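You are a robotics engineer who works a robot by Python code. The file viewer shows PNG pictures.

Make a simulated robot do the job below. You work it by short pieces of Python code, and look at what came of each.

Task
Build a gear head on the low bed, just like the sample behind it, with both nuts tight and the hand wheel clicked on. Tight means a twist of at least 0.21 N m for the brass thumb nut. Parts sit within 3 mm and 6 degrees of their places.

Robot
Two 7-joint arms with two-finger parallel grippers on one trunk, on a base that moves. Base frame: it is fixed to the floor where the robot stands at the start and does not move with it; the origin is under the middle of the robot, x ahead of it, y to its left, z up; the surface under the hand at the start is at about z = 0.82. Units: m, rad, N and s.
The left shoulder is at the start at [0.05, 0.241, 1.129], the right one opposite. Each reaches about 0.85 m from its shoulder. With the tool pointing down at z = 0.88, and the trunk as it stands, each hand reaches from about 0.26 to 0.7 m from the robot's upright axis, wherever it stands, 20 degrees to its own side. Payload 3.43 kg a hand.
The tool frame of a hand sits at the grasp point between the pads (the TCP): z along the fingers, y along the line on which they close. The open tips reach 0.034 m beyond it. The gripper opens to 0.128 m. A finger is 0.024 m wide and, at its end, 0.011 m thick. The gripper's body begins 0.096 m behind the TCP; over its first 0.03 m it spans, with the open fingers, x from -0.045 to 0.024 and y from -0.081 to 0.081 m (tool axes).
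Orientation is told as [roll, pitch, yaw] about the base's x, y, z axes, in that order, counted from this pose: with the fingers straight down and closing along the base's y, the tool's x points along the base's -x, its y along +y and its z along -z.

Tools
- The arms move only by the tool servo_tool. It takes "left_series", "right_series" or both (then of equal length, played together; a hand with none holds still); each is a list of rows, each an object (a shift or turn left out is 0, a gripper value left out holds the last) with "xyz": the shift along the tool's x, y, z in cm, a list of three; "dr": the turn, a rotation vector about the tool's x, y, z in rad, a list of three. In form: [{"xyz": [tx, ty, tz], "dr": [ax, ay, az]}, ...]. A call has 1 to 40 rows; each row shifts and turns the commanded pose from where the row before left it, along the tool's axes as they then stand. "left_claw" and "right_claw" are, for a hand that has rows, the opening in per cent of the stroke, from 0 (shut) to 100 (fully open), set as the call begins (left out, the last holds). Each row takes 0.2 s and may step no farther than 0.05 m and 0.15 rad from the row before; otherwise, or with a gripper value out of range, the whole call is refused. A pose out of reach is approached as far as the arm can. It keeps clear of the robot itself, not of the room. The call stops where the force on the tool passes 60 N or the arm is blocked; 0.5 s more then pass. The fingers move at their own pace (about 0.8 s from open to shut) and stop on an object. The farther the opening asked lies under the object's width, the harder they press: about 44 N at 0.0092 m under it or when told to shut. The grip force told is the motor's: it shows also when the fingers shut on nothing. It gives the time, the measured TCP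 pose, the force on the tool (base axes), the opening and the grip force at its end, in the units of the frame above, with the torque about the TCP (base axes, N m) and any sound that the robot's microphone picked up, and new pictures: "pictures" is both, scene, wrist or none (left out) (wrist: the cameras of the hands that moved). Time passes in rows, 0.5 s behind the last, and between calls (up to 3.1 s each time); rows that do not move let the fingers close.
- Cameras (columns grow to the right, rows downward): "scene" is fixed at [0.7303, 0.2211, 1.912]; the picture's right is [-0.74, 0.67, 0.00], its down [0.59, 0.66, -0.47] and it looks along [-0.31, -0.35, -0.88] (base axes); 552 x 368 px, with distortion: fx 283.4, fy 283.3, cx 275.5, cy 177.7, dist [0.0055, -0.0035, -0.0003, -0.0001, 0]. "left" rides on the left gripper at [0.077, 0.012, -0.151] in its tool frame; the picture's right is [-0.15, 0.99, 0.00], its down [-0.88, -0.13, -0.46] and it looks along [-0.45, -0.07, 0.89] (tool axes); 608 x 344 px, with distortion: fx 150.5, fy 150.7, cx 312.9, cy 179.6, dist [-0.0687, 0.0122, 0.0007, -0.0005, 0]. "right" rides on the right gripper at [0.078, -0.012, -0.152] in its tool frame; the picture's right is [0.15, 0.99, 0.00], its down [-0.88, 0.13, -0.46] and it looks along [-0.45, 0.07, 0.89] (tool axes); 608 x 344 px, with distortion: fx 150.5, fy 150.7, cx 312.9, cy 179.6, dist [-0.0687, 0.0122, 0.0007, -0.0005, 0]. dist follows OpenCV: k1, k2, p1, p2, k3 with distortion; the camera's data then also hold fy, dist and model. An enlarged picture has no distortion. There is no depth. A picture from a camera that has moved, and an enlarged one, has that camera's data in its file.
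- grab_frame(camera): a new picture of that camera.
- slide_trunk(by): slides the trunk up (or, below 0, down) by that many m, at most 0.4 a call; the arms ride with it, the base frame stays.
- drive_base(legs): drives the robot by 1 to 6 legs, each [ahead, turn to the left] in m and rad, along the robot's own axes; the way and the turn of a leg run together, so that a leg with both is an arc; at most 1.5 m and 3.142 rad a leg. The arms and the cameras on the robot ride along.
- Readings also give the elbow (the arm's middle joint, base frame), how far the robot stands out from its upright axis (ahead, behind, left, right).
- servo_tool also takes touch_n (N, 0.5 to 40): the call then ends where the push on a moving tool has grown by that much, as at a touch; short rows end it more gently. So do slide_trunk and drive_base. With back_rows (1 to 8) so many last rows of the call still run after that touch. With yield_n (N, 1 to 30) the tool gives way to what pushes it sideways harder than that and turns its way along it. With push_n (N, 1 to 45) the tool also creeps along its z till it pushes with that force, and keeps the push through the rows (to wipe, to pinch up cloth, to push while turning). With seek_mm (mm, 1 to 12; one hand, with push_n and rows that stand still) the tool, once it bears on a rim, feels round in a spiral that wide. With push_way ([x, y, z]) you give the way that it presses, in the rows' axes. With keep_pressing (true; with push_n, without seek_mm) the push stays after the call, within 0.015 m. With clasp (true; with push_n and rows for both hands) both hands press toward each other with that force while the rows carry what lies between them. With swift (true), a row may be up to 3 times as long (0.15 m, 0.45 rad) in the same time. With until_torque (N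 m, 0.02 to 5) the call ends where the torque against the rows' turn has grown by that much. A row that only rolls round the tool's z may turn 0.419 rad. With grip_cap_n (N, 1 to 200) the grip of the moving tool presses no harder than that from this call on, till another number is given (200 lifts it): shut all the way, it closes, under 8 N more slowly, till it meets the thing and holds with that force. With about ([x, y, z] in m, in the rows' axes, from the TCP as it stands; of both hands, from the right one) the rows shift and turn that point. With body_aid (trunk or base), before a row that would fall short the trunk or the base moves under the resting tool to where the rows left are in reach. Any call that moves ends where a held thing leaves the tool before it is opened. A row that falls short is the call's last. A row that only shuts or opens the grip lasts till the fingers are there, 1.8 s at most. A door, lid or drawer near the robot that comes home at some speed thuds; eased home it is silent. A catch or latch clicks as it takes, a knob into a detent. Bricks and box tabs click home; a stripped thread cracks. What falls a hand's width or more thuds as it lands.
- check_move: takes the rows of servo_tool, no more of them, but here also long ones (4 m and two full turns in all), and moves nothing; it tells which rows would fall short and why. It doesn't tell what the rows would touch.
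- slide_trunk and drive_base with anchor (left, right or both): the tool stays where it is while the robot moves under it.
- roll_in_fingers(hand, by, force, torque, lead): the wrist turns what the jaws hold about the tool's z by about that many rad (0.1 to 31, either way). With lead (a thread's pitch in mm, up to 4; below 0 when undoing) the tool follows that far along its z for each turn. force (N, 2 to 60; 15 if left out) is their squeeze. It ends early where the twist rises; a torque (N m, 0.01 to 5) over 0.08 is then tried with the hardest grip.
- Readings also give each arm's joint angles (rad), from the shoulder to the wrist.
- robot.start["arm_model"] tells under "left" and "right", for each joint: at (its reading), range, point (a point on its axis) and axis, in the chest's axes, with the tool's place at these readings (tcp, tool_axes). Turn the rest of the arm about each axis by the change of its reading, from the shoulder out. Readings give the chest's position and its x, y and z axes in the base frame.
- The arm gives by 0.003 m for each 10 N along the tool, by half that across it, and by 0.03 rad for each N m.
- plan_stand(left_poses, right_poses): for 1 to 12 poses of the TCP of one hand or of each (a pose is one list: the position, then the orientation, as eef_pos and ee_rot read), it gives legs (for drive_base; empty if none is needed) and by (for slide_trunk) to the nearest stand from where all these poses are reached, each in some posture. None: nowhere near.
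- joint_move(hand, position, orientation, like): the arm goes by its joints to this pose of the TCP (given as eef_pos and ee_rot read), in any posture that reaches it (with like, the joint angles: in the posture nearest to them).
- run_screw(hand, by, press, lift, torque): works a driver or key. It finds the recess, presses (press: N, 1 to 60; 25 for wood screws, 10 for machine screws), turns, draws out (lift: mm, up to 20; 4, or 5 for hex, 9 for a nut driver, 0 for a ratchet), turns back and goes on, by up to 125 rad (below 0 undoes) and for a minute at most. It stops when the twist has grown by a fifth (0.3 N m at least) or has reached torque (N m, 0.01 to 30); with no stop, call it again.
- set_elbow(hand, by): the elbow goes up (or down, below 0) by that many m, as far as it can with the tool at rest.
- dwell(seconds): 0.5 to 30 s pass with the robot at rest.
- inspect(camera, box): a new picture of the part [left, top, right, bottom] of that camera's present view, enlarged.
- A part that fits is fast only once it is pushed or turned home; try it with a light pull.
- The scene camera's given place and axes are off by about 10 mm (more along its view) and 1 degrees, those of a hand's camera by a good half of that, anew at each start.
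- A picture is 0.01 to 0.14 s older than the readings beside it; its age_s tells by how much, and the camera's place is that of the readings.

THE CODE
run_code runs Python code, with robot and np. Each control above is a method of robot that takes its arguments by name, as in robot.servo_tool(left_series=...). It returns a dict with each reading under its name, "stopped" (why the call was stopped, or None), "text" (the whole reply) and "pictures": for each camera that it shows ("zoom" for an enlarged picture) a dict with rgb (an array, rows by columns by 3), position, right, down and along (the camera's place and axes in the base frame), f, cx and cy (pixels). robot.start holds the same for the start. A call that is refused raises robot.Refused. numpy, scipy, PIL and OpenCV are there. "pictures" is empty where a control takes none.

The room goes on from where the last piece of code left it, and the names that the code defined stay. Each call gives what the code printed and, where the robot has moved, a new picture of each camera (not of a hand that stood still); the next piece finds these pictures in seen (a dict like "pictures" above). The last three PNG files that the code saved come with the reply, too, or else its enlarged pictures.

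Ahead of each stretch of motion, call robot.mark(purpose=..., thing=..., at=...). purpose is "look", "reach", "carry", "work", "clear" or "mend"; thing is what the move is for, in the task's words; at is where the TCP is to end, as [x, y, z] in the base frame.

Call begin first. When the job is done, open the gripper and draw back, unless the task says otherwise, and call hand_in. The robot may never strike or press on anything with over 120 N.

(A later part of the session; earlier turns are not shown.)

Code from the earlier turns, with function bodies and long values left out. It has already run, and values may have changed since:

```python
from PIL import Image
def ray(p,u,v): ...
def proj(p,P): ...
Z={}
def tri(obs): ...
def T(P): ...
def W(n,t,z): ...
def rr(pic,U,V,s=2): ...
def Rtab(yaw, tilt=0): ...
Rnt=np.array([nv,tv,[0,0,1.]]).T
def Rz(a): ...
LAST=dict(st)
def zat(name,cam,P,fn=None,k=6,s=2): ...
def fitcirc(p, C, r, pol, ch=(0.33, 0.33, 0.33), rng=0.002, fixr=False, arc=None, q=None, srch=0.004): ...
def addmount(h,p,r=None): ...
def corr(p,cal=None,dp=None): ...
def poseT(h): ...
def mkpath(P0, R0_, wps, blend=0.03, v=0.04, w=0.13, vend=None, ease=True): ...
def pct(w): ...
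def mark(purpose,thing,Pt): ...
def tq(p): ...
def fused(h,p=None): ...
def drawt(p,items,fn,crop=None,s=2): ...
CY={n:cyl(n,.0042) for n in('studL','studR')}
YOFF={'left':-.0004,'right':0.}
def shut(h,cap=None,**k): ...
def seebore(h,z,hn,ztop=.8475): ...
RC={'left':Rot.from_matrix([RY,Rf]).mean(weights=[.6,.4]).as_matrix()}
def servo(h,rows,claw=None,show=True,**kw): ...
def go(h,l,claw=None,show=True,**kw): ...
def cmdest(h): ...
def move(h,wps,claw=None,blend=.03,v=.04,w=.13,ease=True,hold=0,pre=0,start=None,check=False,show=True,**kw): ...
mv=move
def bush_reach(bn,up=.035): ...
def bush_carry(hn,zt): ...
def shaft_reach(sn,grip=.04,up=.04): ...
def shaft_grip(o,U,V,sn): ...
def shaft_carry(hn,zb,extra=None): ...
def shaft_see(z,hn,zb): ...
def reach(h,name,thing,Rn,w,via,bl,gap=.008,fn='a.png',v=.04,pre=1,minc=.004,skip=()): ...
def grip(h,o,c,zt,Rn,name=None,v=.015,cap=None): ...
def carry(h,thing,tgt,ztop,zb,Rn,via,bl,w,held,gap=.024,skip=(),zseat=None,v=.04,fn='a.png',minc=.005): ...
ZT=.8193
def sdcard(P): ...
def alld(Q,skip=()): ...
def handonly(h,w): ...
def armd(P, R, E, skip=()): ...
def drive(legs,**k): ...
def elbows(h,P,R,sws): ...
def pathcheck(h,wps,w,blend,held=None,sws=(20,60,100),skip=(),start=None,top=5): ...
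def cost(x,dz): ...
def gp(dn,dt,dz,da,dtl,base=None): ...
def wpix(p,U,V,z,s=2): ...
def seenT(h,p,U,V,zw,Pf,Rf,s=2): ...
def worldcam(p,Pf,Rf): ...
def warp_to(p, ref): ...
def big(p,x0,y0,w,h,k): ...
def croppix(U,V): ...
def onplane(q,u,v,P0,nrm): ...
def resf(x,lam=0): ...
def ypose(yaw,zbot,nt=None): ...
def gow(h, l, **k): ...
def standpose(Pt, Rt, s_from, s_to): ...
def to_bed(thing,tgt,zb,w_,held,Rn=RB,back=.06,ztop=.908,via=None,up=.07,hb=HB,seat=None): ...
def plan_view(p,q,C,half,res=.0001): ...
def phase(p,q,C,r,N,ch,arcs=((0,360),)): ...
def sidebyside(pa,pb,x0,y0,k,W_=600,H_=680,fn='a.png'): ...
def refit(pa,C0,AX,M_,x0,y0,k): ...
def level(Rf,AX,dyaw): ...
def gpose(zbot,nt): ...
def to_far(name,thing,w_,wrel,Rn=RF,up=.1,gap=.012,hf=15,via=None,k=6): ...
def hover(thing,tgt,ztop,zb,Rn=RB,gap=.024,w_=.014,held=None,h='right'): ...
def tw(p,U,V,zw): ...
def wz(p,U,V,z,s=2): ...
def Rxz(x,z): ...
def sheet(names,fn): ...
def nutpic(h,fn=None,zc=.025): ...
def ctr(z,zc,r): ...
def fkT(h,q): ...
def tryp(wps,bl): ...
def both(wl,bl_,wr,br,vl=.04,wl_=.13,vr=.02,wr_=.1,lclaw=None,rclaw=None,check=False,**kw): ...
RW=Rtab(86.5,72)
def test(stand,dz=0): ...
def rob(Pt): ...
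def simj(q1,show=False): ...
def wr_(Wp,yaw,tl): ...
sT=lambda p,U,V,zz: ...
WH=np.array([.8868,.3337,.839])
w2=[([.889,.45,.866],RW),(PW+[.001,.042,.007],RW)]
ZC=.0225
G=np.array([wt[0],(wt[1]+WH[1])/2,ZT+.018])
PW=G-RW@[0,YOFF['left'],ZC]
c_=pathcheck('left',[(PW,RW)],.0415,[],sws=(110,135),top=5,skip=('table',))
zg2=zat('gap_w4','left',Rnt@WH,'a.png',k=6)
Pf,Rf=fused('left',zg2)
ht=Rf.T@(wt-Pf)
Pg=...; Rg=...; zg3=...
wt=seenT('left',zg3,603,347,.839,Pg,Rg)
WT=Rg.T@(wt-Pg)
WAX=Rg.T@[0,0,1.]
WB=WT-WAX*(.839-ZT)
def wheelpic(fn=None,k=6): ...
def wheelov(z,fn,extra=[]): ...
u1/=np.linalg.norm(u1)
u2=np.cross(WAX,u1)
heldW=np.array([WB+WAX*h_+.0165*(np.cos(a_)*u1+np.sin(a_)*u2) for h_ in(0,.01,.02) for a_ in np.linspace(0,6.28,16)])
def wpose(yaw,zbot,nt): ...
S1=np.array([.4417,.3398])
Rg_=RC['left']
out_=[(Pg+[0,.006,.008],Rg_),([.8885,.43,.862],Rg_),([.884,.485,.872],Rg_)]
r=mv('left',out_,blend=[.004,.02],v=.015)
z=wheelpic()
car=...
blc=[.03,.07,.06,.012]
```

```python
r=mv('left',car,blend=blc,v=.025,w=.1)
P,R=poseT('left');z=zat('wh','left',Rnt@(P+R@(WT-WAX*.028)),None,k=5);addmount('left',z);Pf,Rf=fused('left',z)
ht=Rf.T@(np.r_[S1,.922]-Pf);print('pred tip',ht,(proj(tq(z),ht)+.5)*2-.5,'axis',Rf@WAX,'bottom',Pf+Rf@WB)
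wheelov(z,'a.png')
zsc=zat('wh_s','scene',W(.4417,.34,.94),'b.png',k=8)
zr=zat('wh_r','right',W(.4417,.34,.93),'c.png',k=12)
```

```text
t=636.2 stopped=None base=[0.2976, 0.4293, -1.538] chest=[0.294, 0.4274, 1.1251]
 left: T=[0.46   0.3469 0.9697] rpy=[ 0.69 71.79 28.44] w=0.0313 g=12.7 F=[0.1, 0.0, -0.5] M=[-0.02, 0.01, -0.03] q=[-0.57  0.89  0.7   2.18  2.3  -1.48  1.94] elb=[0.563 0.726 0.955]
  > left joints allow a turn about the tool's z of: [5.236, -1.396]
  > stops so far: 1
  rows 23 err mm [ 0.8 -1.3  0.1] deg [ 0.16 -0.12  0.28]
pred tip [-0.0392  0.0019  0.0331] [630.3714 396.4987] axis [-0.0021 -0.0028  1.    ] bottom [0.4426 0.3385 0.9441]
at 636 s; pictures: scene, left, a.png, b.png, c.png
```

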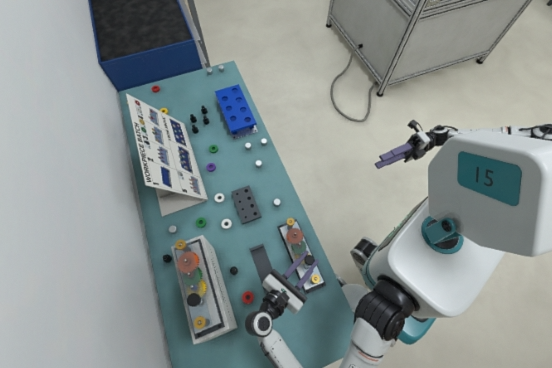

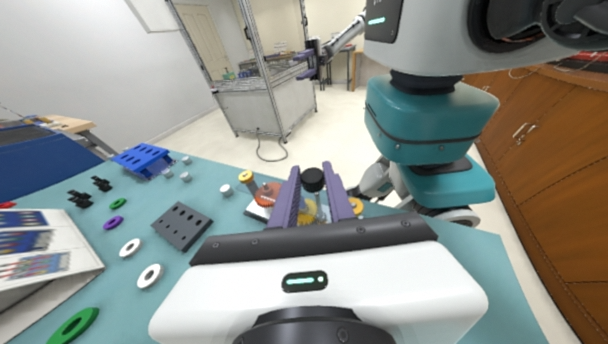

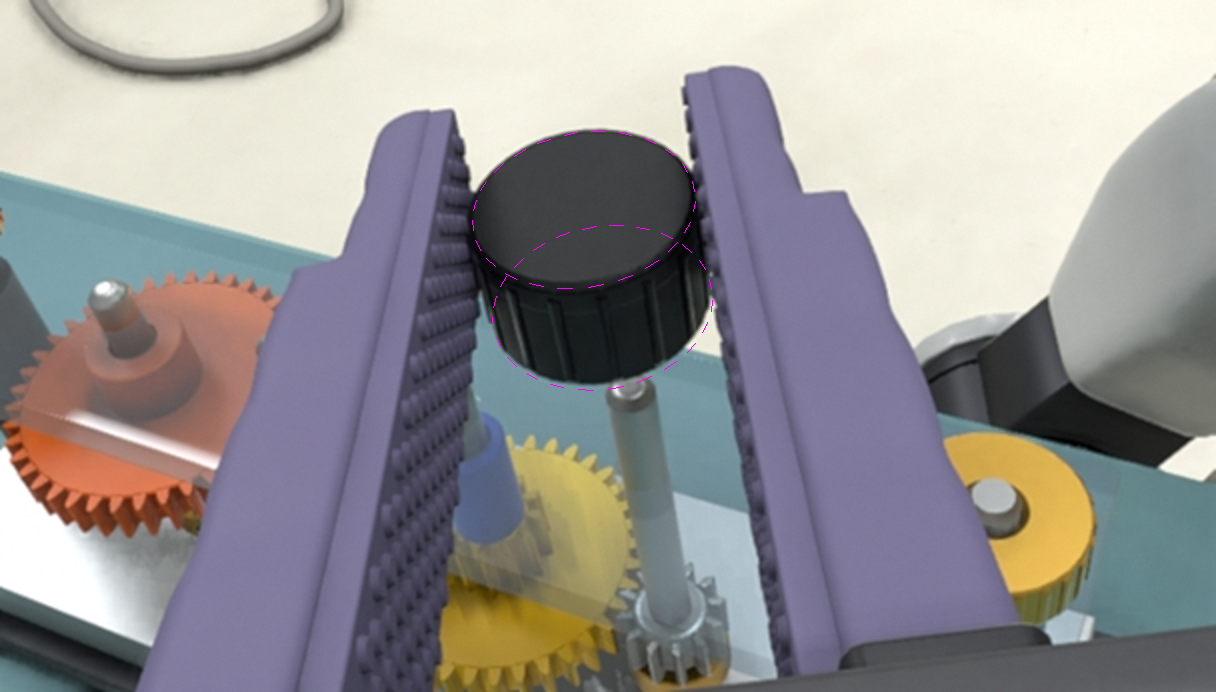

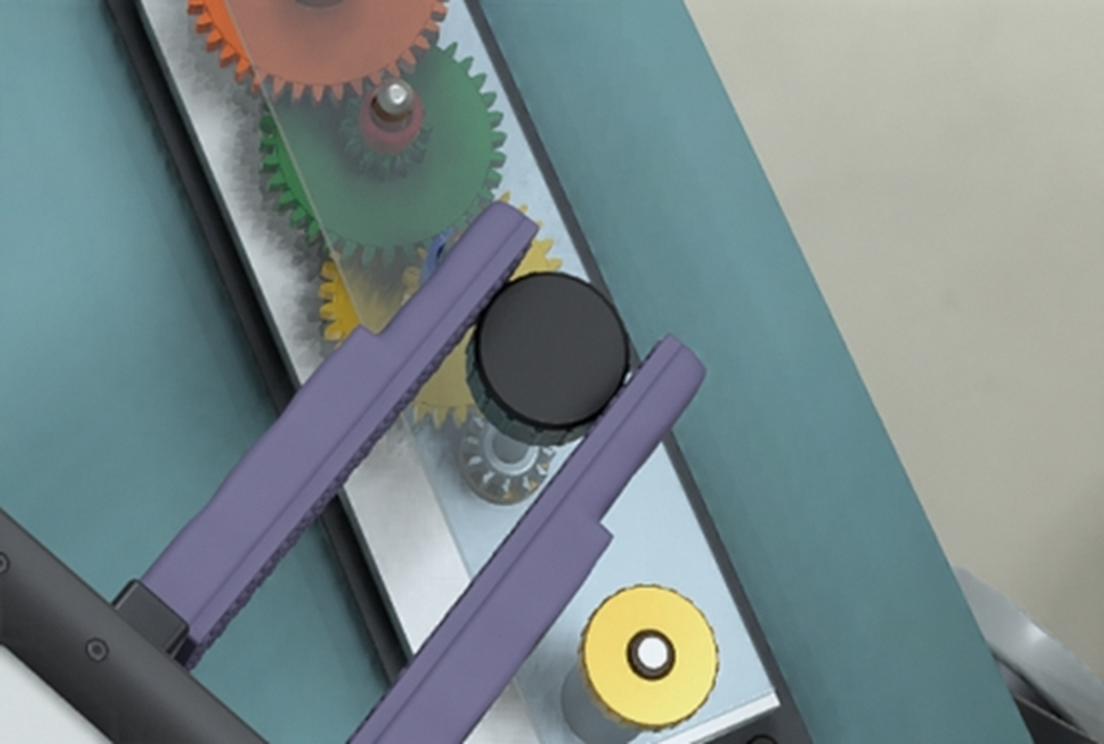

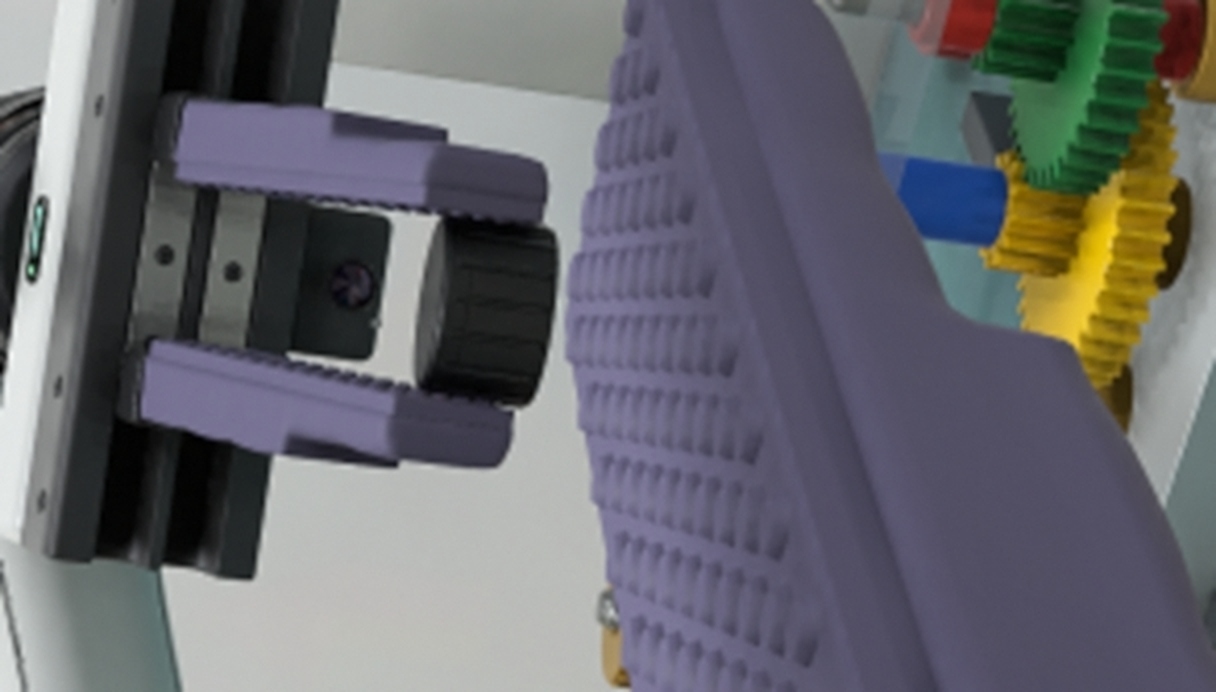

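```python
tipL=seenT('left',z,629,389,.922,Pf,Rf);botL=Pf+Rf@WB;print('left cam',tipL,botL,tipL-botL)
print('stud by left cam',seenT('left',z,995,495,.921,Pf,Rf),'idler4',seenT('left',z,107,291,.908,Pf,Rf))
zt_=(Pf+Rf@WT)[2];ws=wz(zsc,553,349,zt_);sl=wz(zsc,652,653,.921);i3=wz(zsc,397,93,.908)
tipS=i3+(sl-i3)*(.072/.1288);print('scene',ws,sl,i3,tipS,tipS-ws)
```

```text
left cam [0.4404 0.339  0.922 ] [0.4426 0.3385 0.9441] [-0.0022  0.0005 -0.0221]
stud by left cam [0.4408 0.396  0.921 ] idler4 [0.4403 0.2279 0.908 ]
scene [0.4426 0.3383 0.9638] [0.442  0.3961 0.921 ] [0.4411 0.2674 0.908 ] [0.4416 0.3394 0.9153] [-0.001   0.0011 -0.0485]
at 636 s; pictures: none, as the robot has not moved
```

```python
rows=[[-.0014,.0008,-.009],[0,0,-.010]]+[[0,0,-.002]]*9
r=gow('left',rows,touch_n=5)
P,R=fused('left');print('wheel top',P+R@WT,'axis',R@WAX,'F',Rnt.T@np.array(LAST['left_ft_force']))
z=zat('wh','left',Rnt@(P+R@(WT-WAX*.02)),None,k=5);addmount('left',z);wheelov(z,'a.png')
```

```text
t=639.4 stopped=stopped in row 11 (left hand): the force on the tool changed by as much as was asked; the commanded pose now lies on the row's line, as far along as the tool got base=[0.2976, 0.4293, -1.538] chest=[0.2941, 0.4277, 1.125]
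 left: T=[0.4604 0.3469 0.935 ] rpy=[ 1.03 71.73 28.72] w=0.0313 g=13.0 F=[2.8, 1.6, 1.9] M=[0.09, 0.0, -0.03] q=[-0.58  0.85  0.62  2.14  2.24 -1.48  1.85] elb=[0.552 0.73  0.952]
  > left joints allow a turn about the tool's z of: [5.061, -1.396]
  > stops so far: 1
  > stopped in row 11 (left hand): the force on the tool changed by as much as was asked; the commanded pose now lies on the row's line, as far along as the tool got
wheel top [0.4417 0.3392 0.9295] axis [-0.0022 -0.0037  1.    ] F [2.0586 2.4823 1.9   ]
at 639 s; pictures: scene, left, a.png
```

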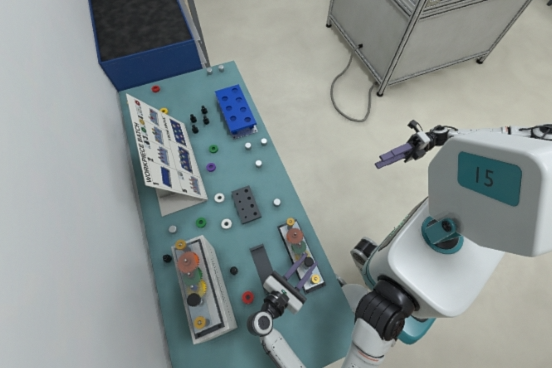

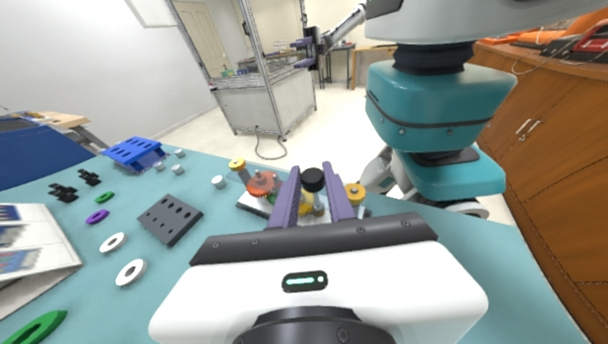

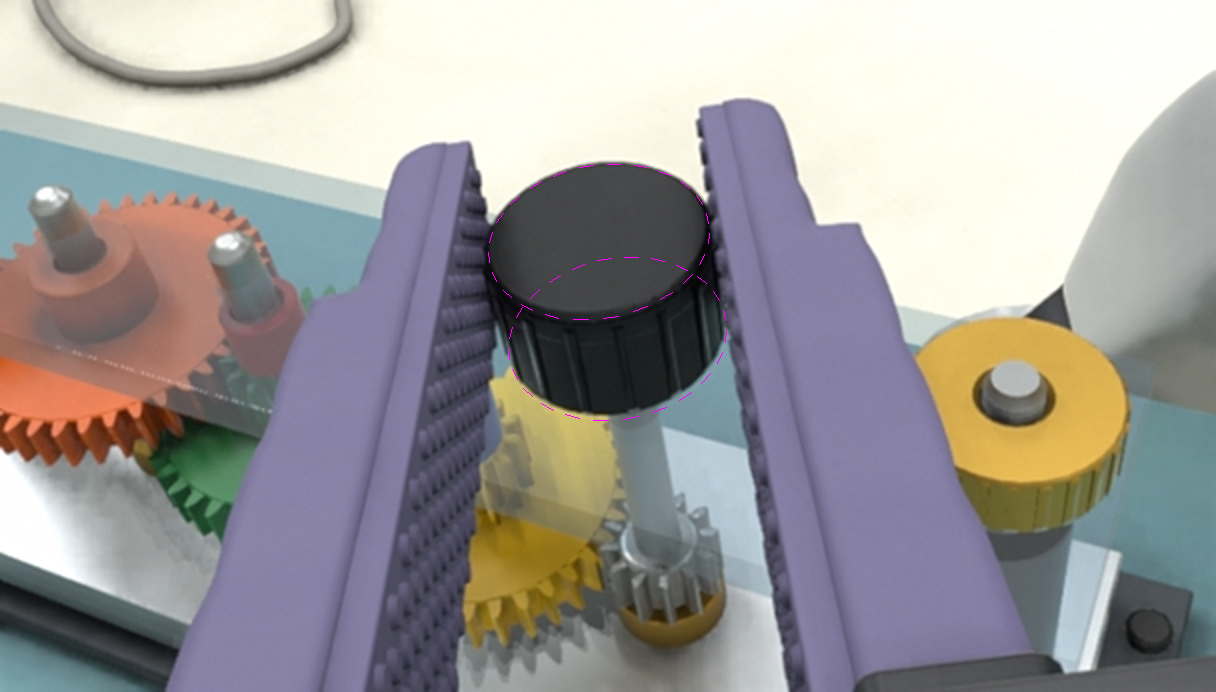

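```python
mark('work','hand wheel',P-[0,0,.002])
r=gow('left',[[.0003,.0004,0],[0,0,0]]+[[0,0,-.001]]*8,touch_n=25,claw=0,grip_cap_n=35)
P,R=fused('left');print('wheel top',P+R@WT,'axis',R@WAX,'F',Rnt.T@np.array(LAST['left_ft_force']))
print([k for k in r if 'sound' in k.lower() or 'hear' in k.lower()])
z=zat('wh','left',Rnt@(P+R@(WT-WAX*.02)),None,k=5);addmount('left',z);wheelov(z,'a.png')
```

```text
t=641.8 stopped=None base=[0.2976, 0.4293, -1.538] chest=[0.2933, 0.4284, 1.1238]
 left: T=[0.4583 0.3481 0.9357] rpy=[-0.52 72.77 27.17] w=0.0308 g=33.0 F=[2.5, 0.3, 19.8] M=[0.02, 0.35, -0.04] q=[-0.58  0.84  0.61  2.13  2.24 -1.48  1.83] elb=[0.548 0.729 0.949]
  > left joints allow a turn about the tool's z of: [5.061, -1.396]
  > heard: snap
  > stops so far: 1
wheel top [0.441  0.3402 0.9292] axis [0.0102 0.0105 0.9999] F [ 2.2349  1.1599 19.8   ]
['heard']
at 642 s; pictures: scene, a.png
```

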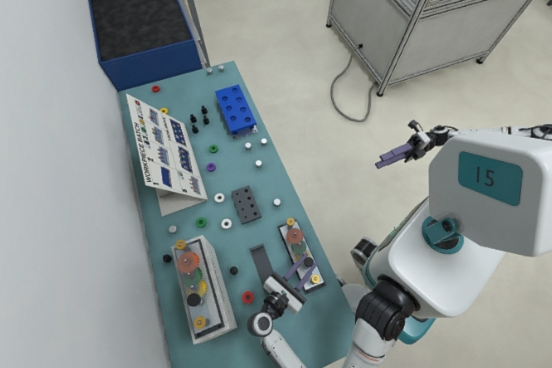

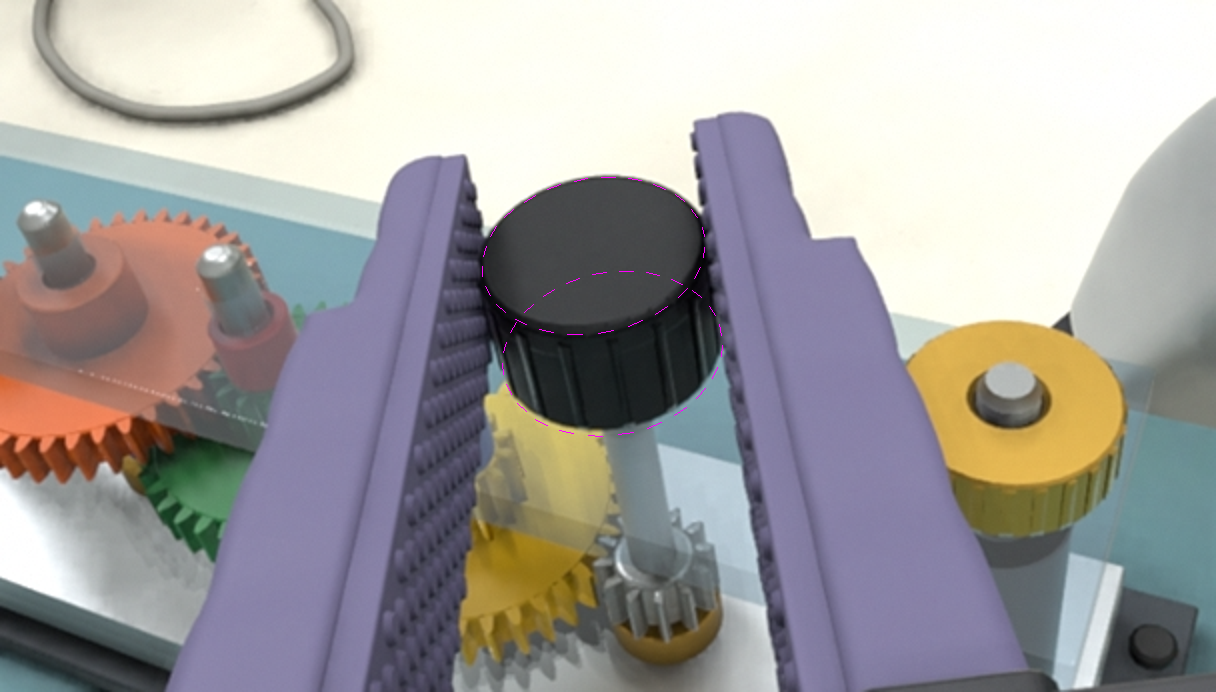

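```python
z_pre=z;Ppre,Rpre=fused('left',z)
r=gow('left',[[0,0,.002]]*4+[[0,0,.0008],[0,0,.001],[0,0,.001],[0,0,0],[0,0,0]])
P,R=fused('left');print('wheel top',P+R@WT,'axis',R@WAX,'F',Rnt.T@np.array(LAST['left_mean force']))
z=zat('wh2','left',Rnt@(P+R@(WT-WAX*.02)),None,k=5);addmount('left',z);wheelov(z,'a.png')
zr=zat('wh_r','right',W(.4417,.34,.86),'c.png',k=12)
```

```text
t=643.7 stopped=None base=[0.2976, 0.4293, -1.538] chest=[0.293, 0.4282, 1.1237]
 left: T=[0.4576 0.3478 0.9394] rpy=[ 0.34 71.85 27.98] w=0.0308 g=32.8 F=[0.9, -1.1, -1.8] M=[0.01, 0.01, 0.01] q=[-0.58  0.85  0.63  2.15  2.24 -1.48  1.85] elb=[0.551 0.727 0.952]
  > left_mean force: [-0.19, -0.02, -1.16]
  > right_mean force: [-0.28, -0.01, 0.41]
  > left joints allow a turn about the tool's z of: [5.061, -1.396]
  > stops so far: 1
wheel top [0.4404 0.3394 0.9329] axis [-0.0026 -0.0001  1.    ] F [-0.1708 -0.0855 -1.16  ]
at 644 s; pictures: scene, left, a.png, c.png
```

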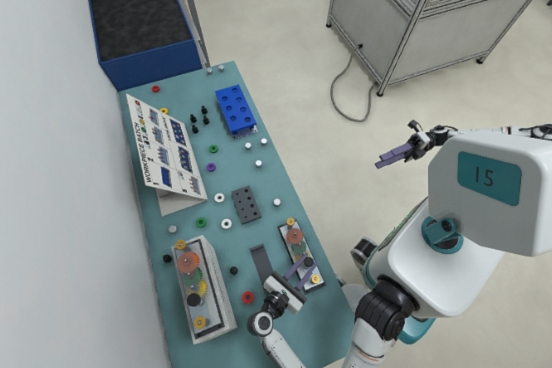

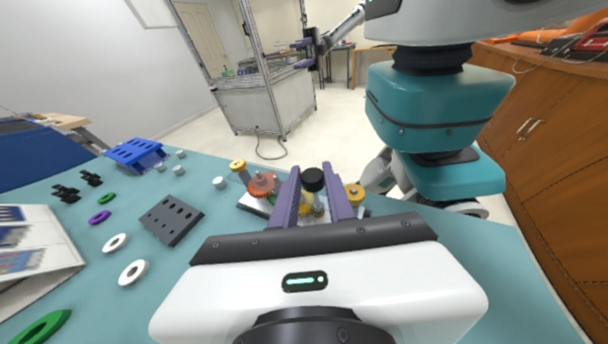

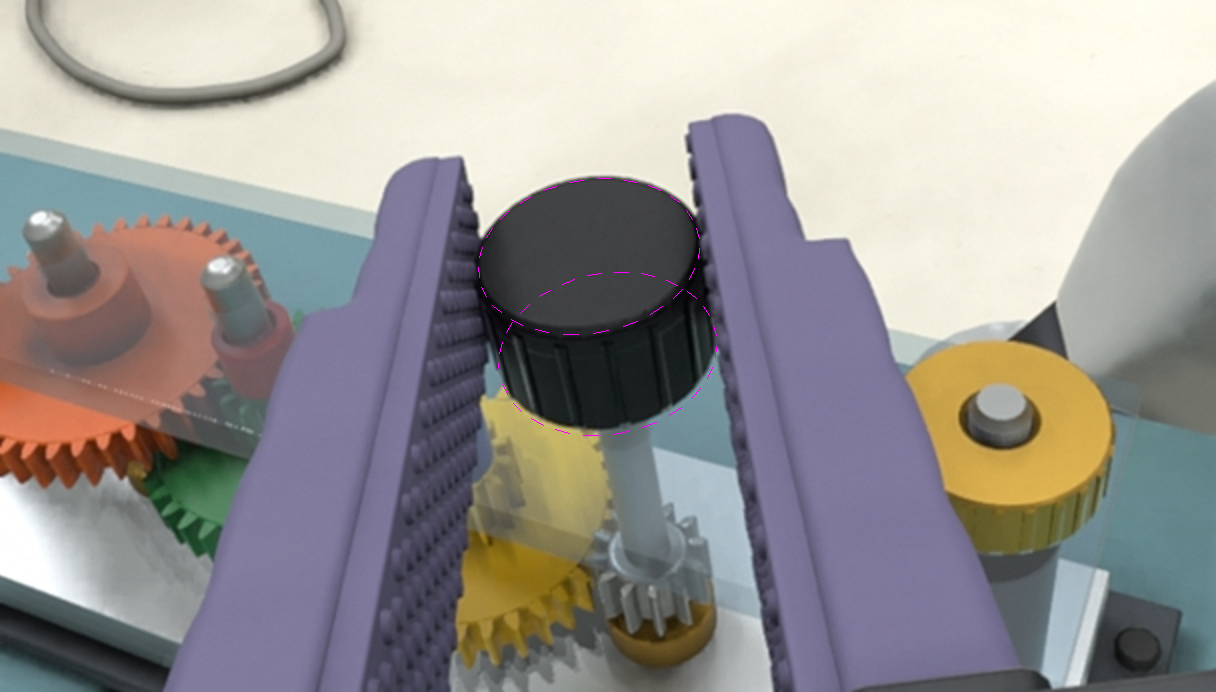

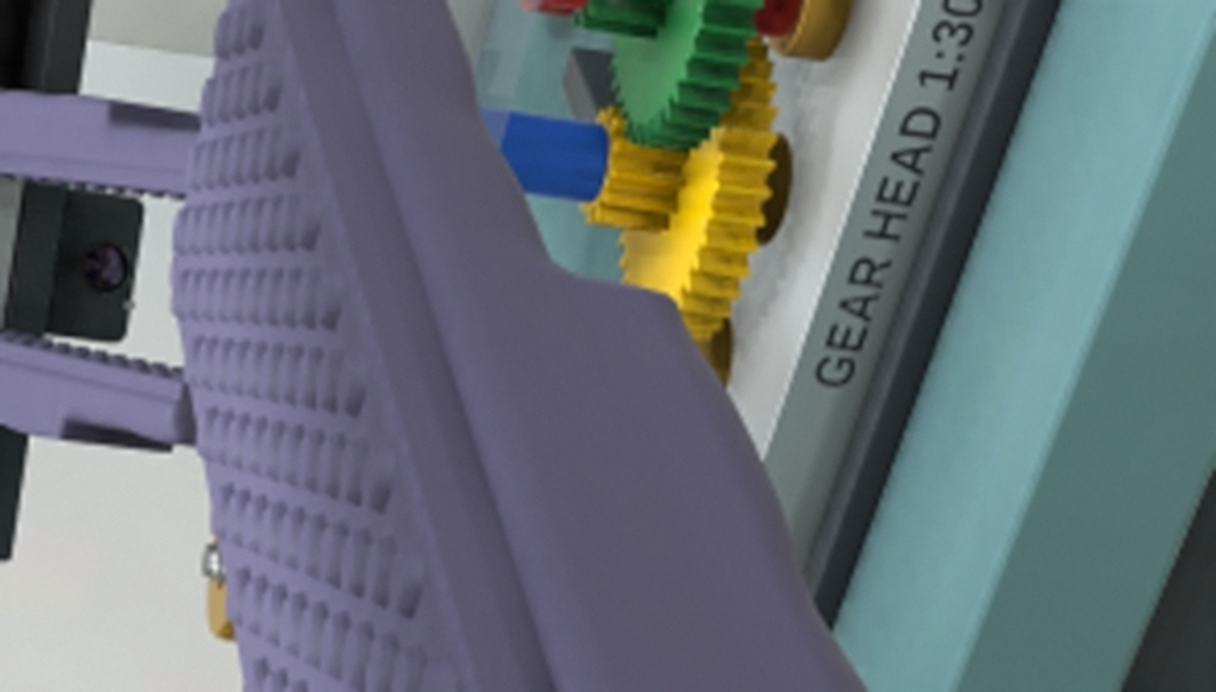

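```python
r=gow('left',[[.0006,0,-.002],[0,0,-.0015],[0,0,-.0012]])
P,R=fused('left');print('wheel top',P+R@WT,'F',Rnt.T@np.array(LAST['left_ft_force']))
assert (P+R@WT)[2]<.930
CY['hw']=[.4415,.3395,.0165,.9295]
wps=[(P+[.002,.001,.035],R),([.52,.43,1.03],Rtab(42,66))]
print(pathcheck('left',wps,.046,[.02],sws=(110,135),top=5));t_=mv('left',wps,blend=.02,check=True)['text'];assert 'every' in t_,t_
mark('clear','hand wheel',wps[-1][0])
r=mv('left',wps,claw=pct(.046),pre=3,blend=.02,v=.03)
za=zat('fin_l','left',W(.4417,.29,.89),'a.png',k=2.6)
zb_=zat('fin_r','right',W(.4417,.29,.88),'b.png',k=5)
zc_=zat('fin_s','scene',W(.60,.29,.95),'c.png',k=2.8)
```

```text
t=644.5 stopped=None base=[0.2976, 0.4293, -1.538] chest=[0.293, 0.4283, 1.1237]
 left: T=[0.4587 0.3473 0.9344] rpy=[ 0.34 71.91 28.15] w=0.0308 g=33.1 F=[0.0, -0.8, 0.2] M=[0.01, 0.04, 0.0] q=[-0.58  0.84  0.62  2.14  2.24 -1.48  1.84] elb=[0.552 0.728 0.95 ]
  > left joints allow a turn about the tool's z of: [5.061, -1.396]
  > stops so far: 1
wheel top [0.4408 0.3389 0.9285] F [ 0.2813 -0.7489  0.2   ]
[('hw', 5.9, 0), ('nutL', 10.0, 0), ('studL', 11.9, 0), ('S2', 12.0, 0), ('cover2', 16.6, 0)] of 19
0.005908128595878353
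t=647.4 stopped=None base=[0.2976, 0.4293, -1.538] chest=[0.2929, 0.4283, 1.1236]
 left: T=[0.5213 0.4307 1.0293] rpy=[ 0.4  65.83 42.42] w=0.0459 g=0.0 F=[0.0, 0.9, -0.2] M=[0.0, 0.01, 0.02] q=[-0.74  0.74  1.32  2.19  2.4  -1.73  2.17] elb=[0.516 0.769 0.963]
  > left joints allow a turn about the tool's z of: [5.411, -1.047]
  > stops so far: 1
  rows 10 err mm [-0.1  1.1 -0.7] deg [ 0.18 -0.08  0.07]
at 647 s; pictures: scene, left, a.png, b.png, c.png
```

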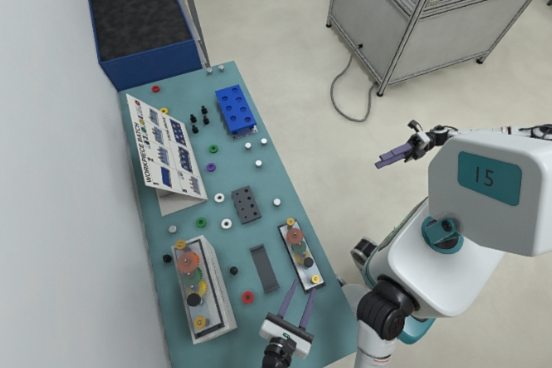

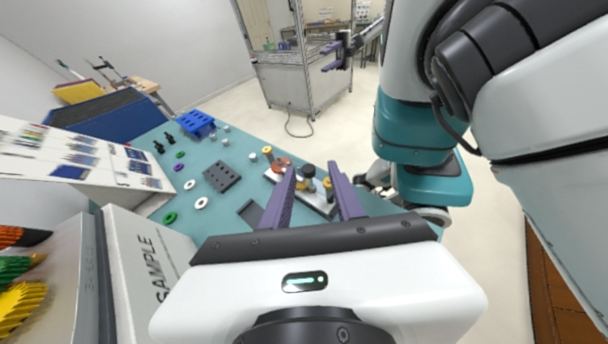

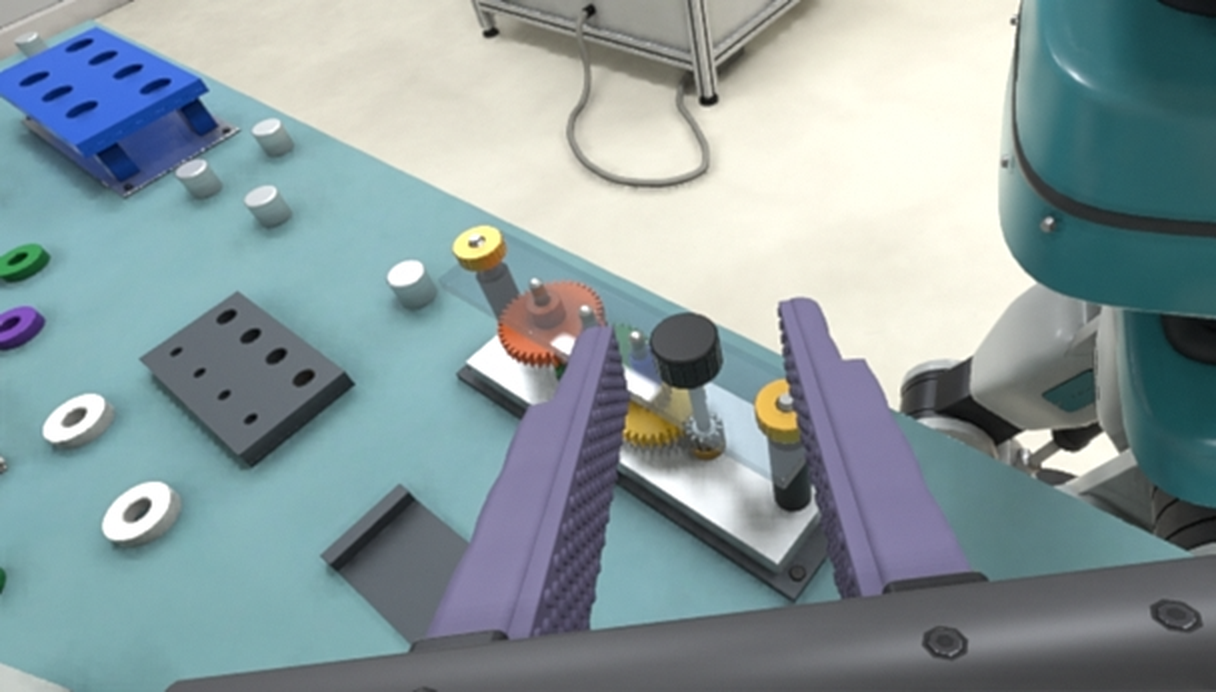

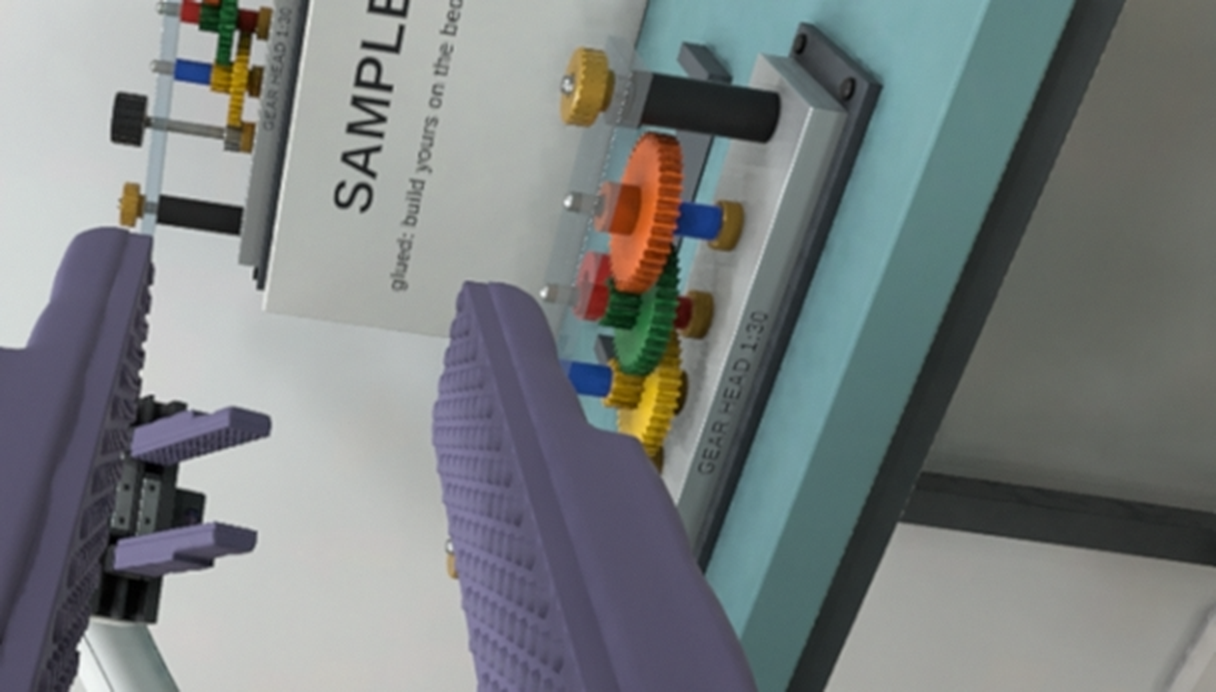

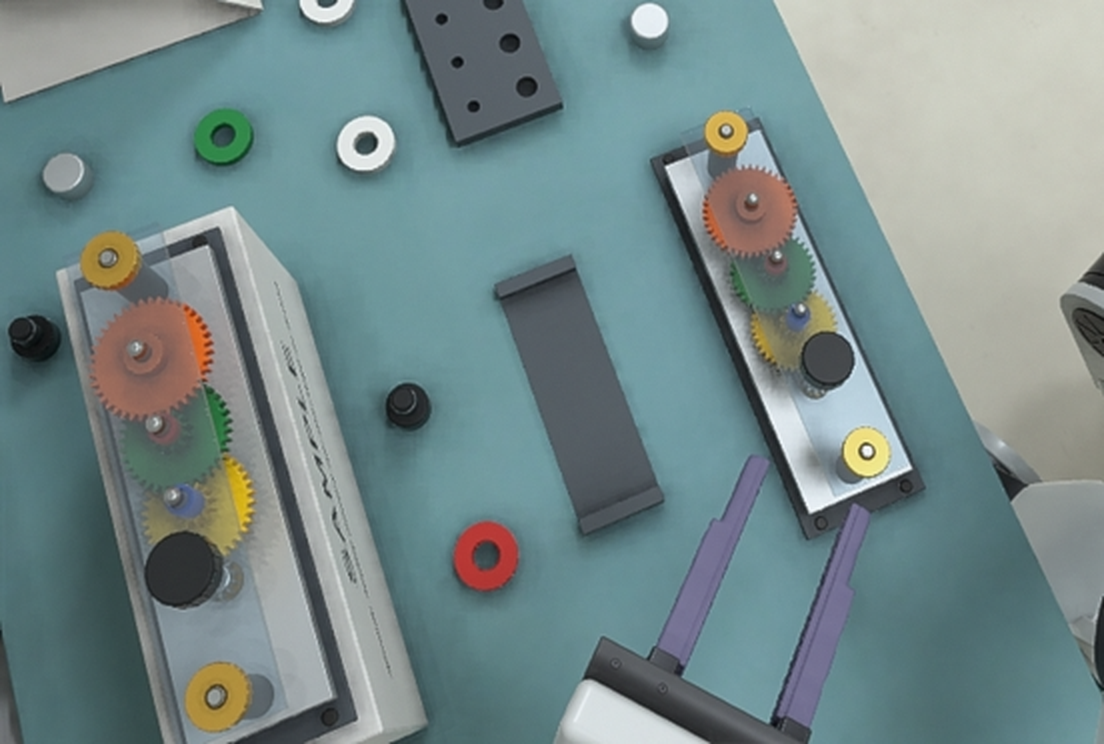

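```python
z1=zat('fin_l2','left',W(.4417,.34,.89),'a.png',k=7)
z2=zat('fin_r2','right',W(.79,.29,1.05),'b.png',k=7)
z3=zat('fin_s2','scene',W(.4417,.34,.92),None,k=8)
Pf,Rf=fused('left',z1)
wheelc=fitcirc(z3,W(.4415,.3395,.929),.0155,1,rng=.0015);print('wheel (scene, z=.929)',T(wheelc[0]),wheelc[1:])
s0=Z['S0scene']['rgb'];s1=robot.grab_frame(camera='scene')['pictures']['scene']['rgb']
S=Image.new('RGB',(560*2,680));
for i,s in enumerate((s0,s1)): S.paste(Image.fromarray(s[28:368,90:370]).resize((560,680),Image.LANCZOS),(560*i,0))
S.save('c.png')
```

```text
wheel (scene, z=.929) [0.4422 0.3398 0.929 ] (np.float64(0.01593884557364074), np.float64(0.8611111111111112), np.float64(0.00011846411956998387))
at 647 s; pictures: a.png, b.png, c.png
```

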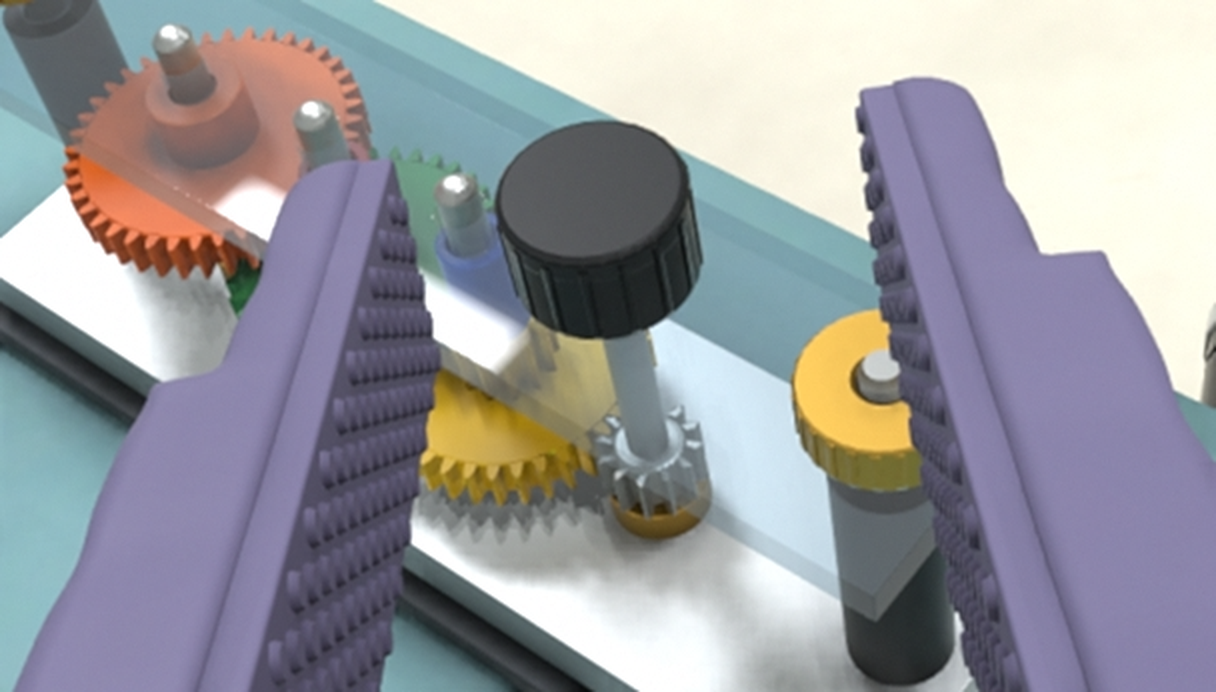

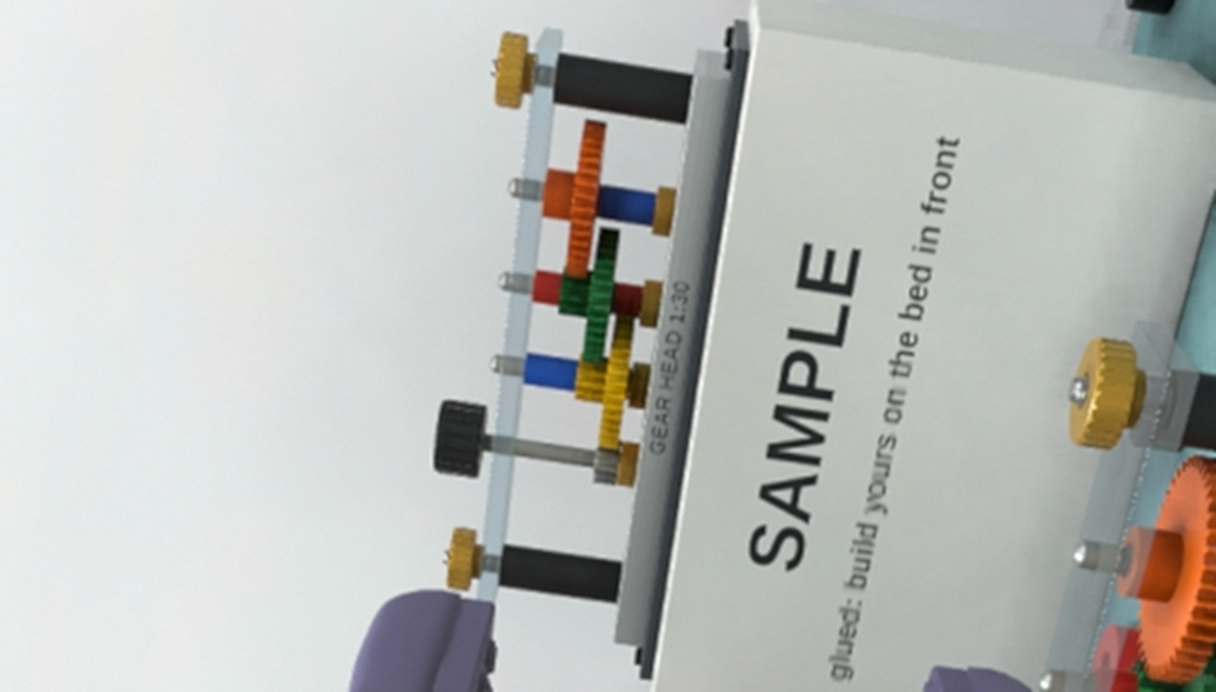

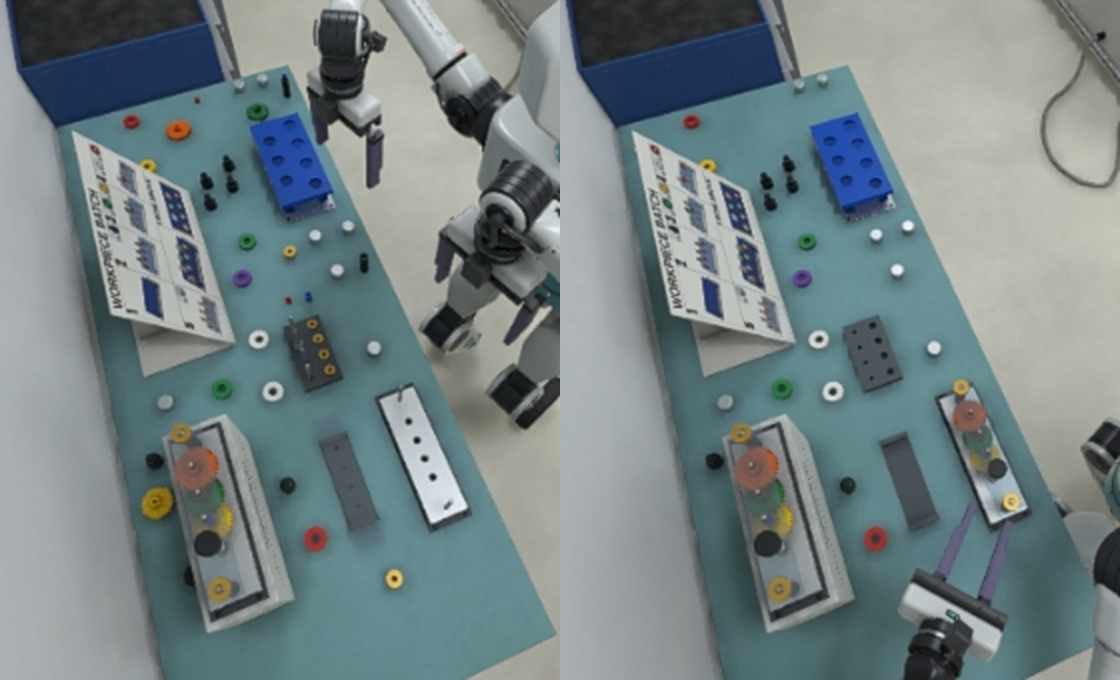

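```python
u,v=proj(corr(z3),wheelc[0])
print('wheel top',T(tri([rr('fin_l2',593,190),(corr(z3),u,v)])))
for nm,(U,V,nt) in dict(wheel=(593,190,(.4418,.3397)),idler2=(456,184,(.4415,.3037)),idler4=(172,36,(.4413,.2285)),stud=(880,368,(.4422,.3962))).items():
    o_,d_=ray(corr(z1),(U+.5)/2-.5,(V+.5)/2-.5);o_=T(o_);d_=Rnt.T@d_;s=(np.array(nt)-o_[:2])@d_[:2]/(d_[:2]@d_[:2]);print(nm,np.round(o_+s*d_,4))
```

```text
wheel top [0.4411 0.3408 0.9294]
wheel [0.4397 0.3416 0.9292]
idler2 [0.439  0.3055 0.9096]
idler4 [0.4384 0.2301 0.9088]
stud [0.441  0.3978 0.9226]
at 647 s; pictures: none, as the robot has not moved
```

Request:
hand_in()

```text
Handed in.
```

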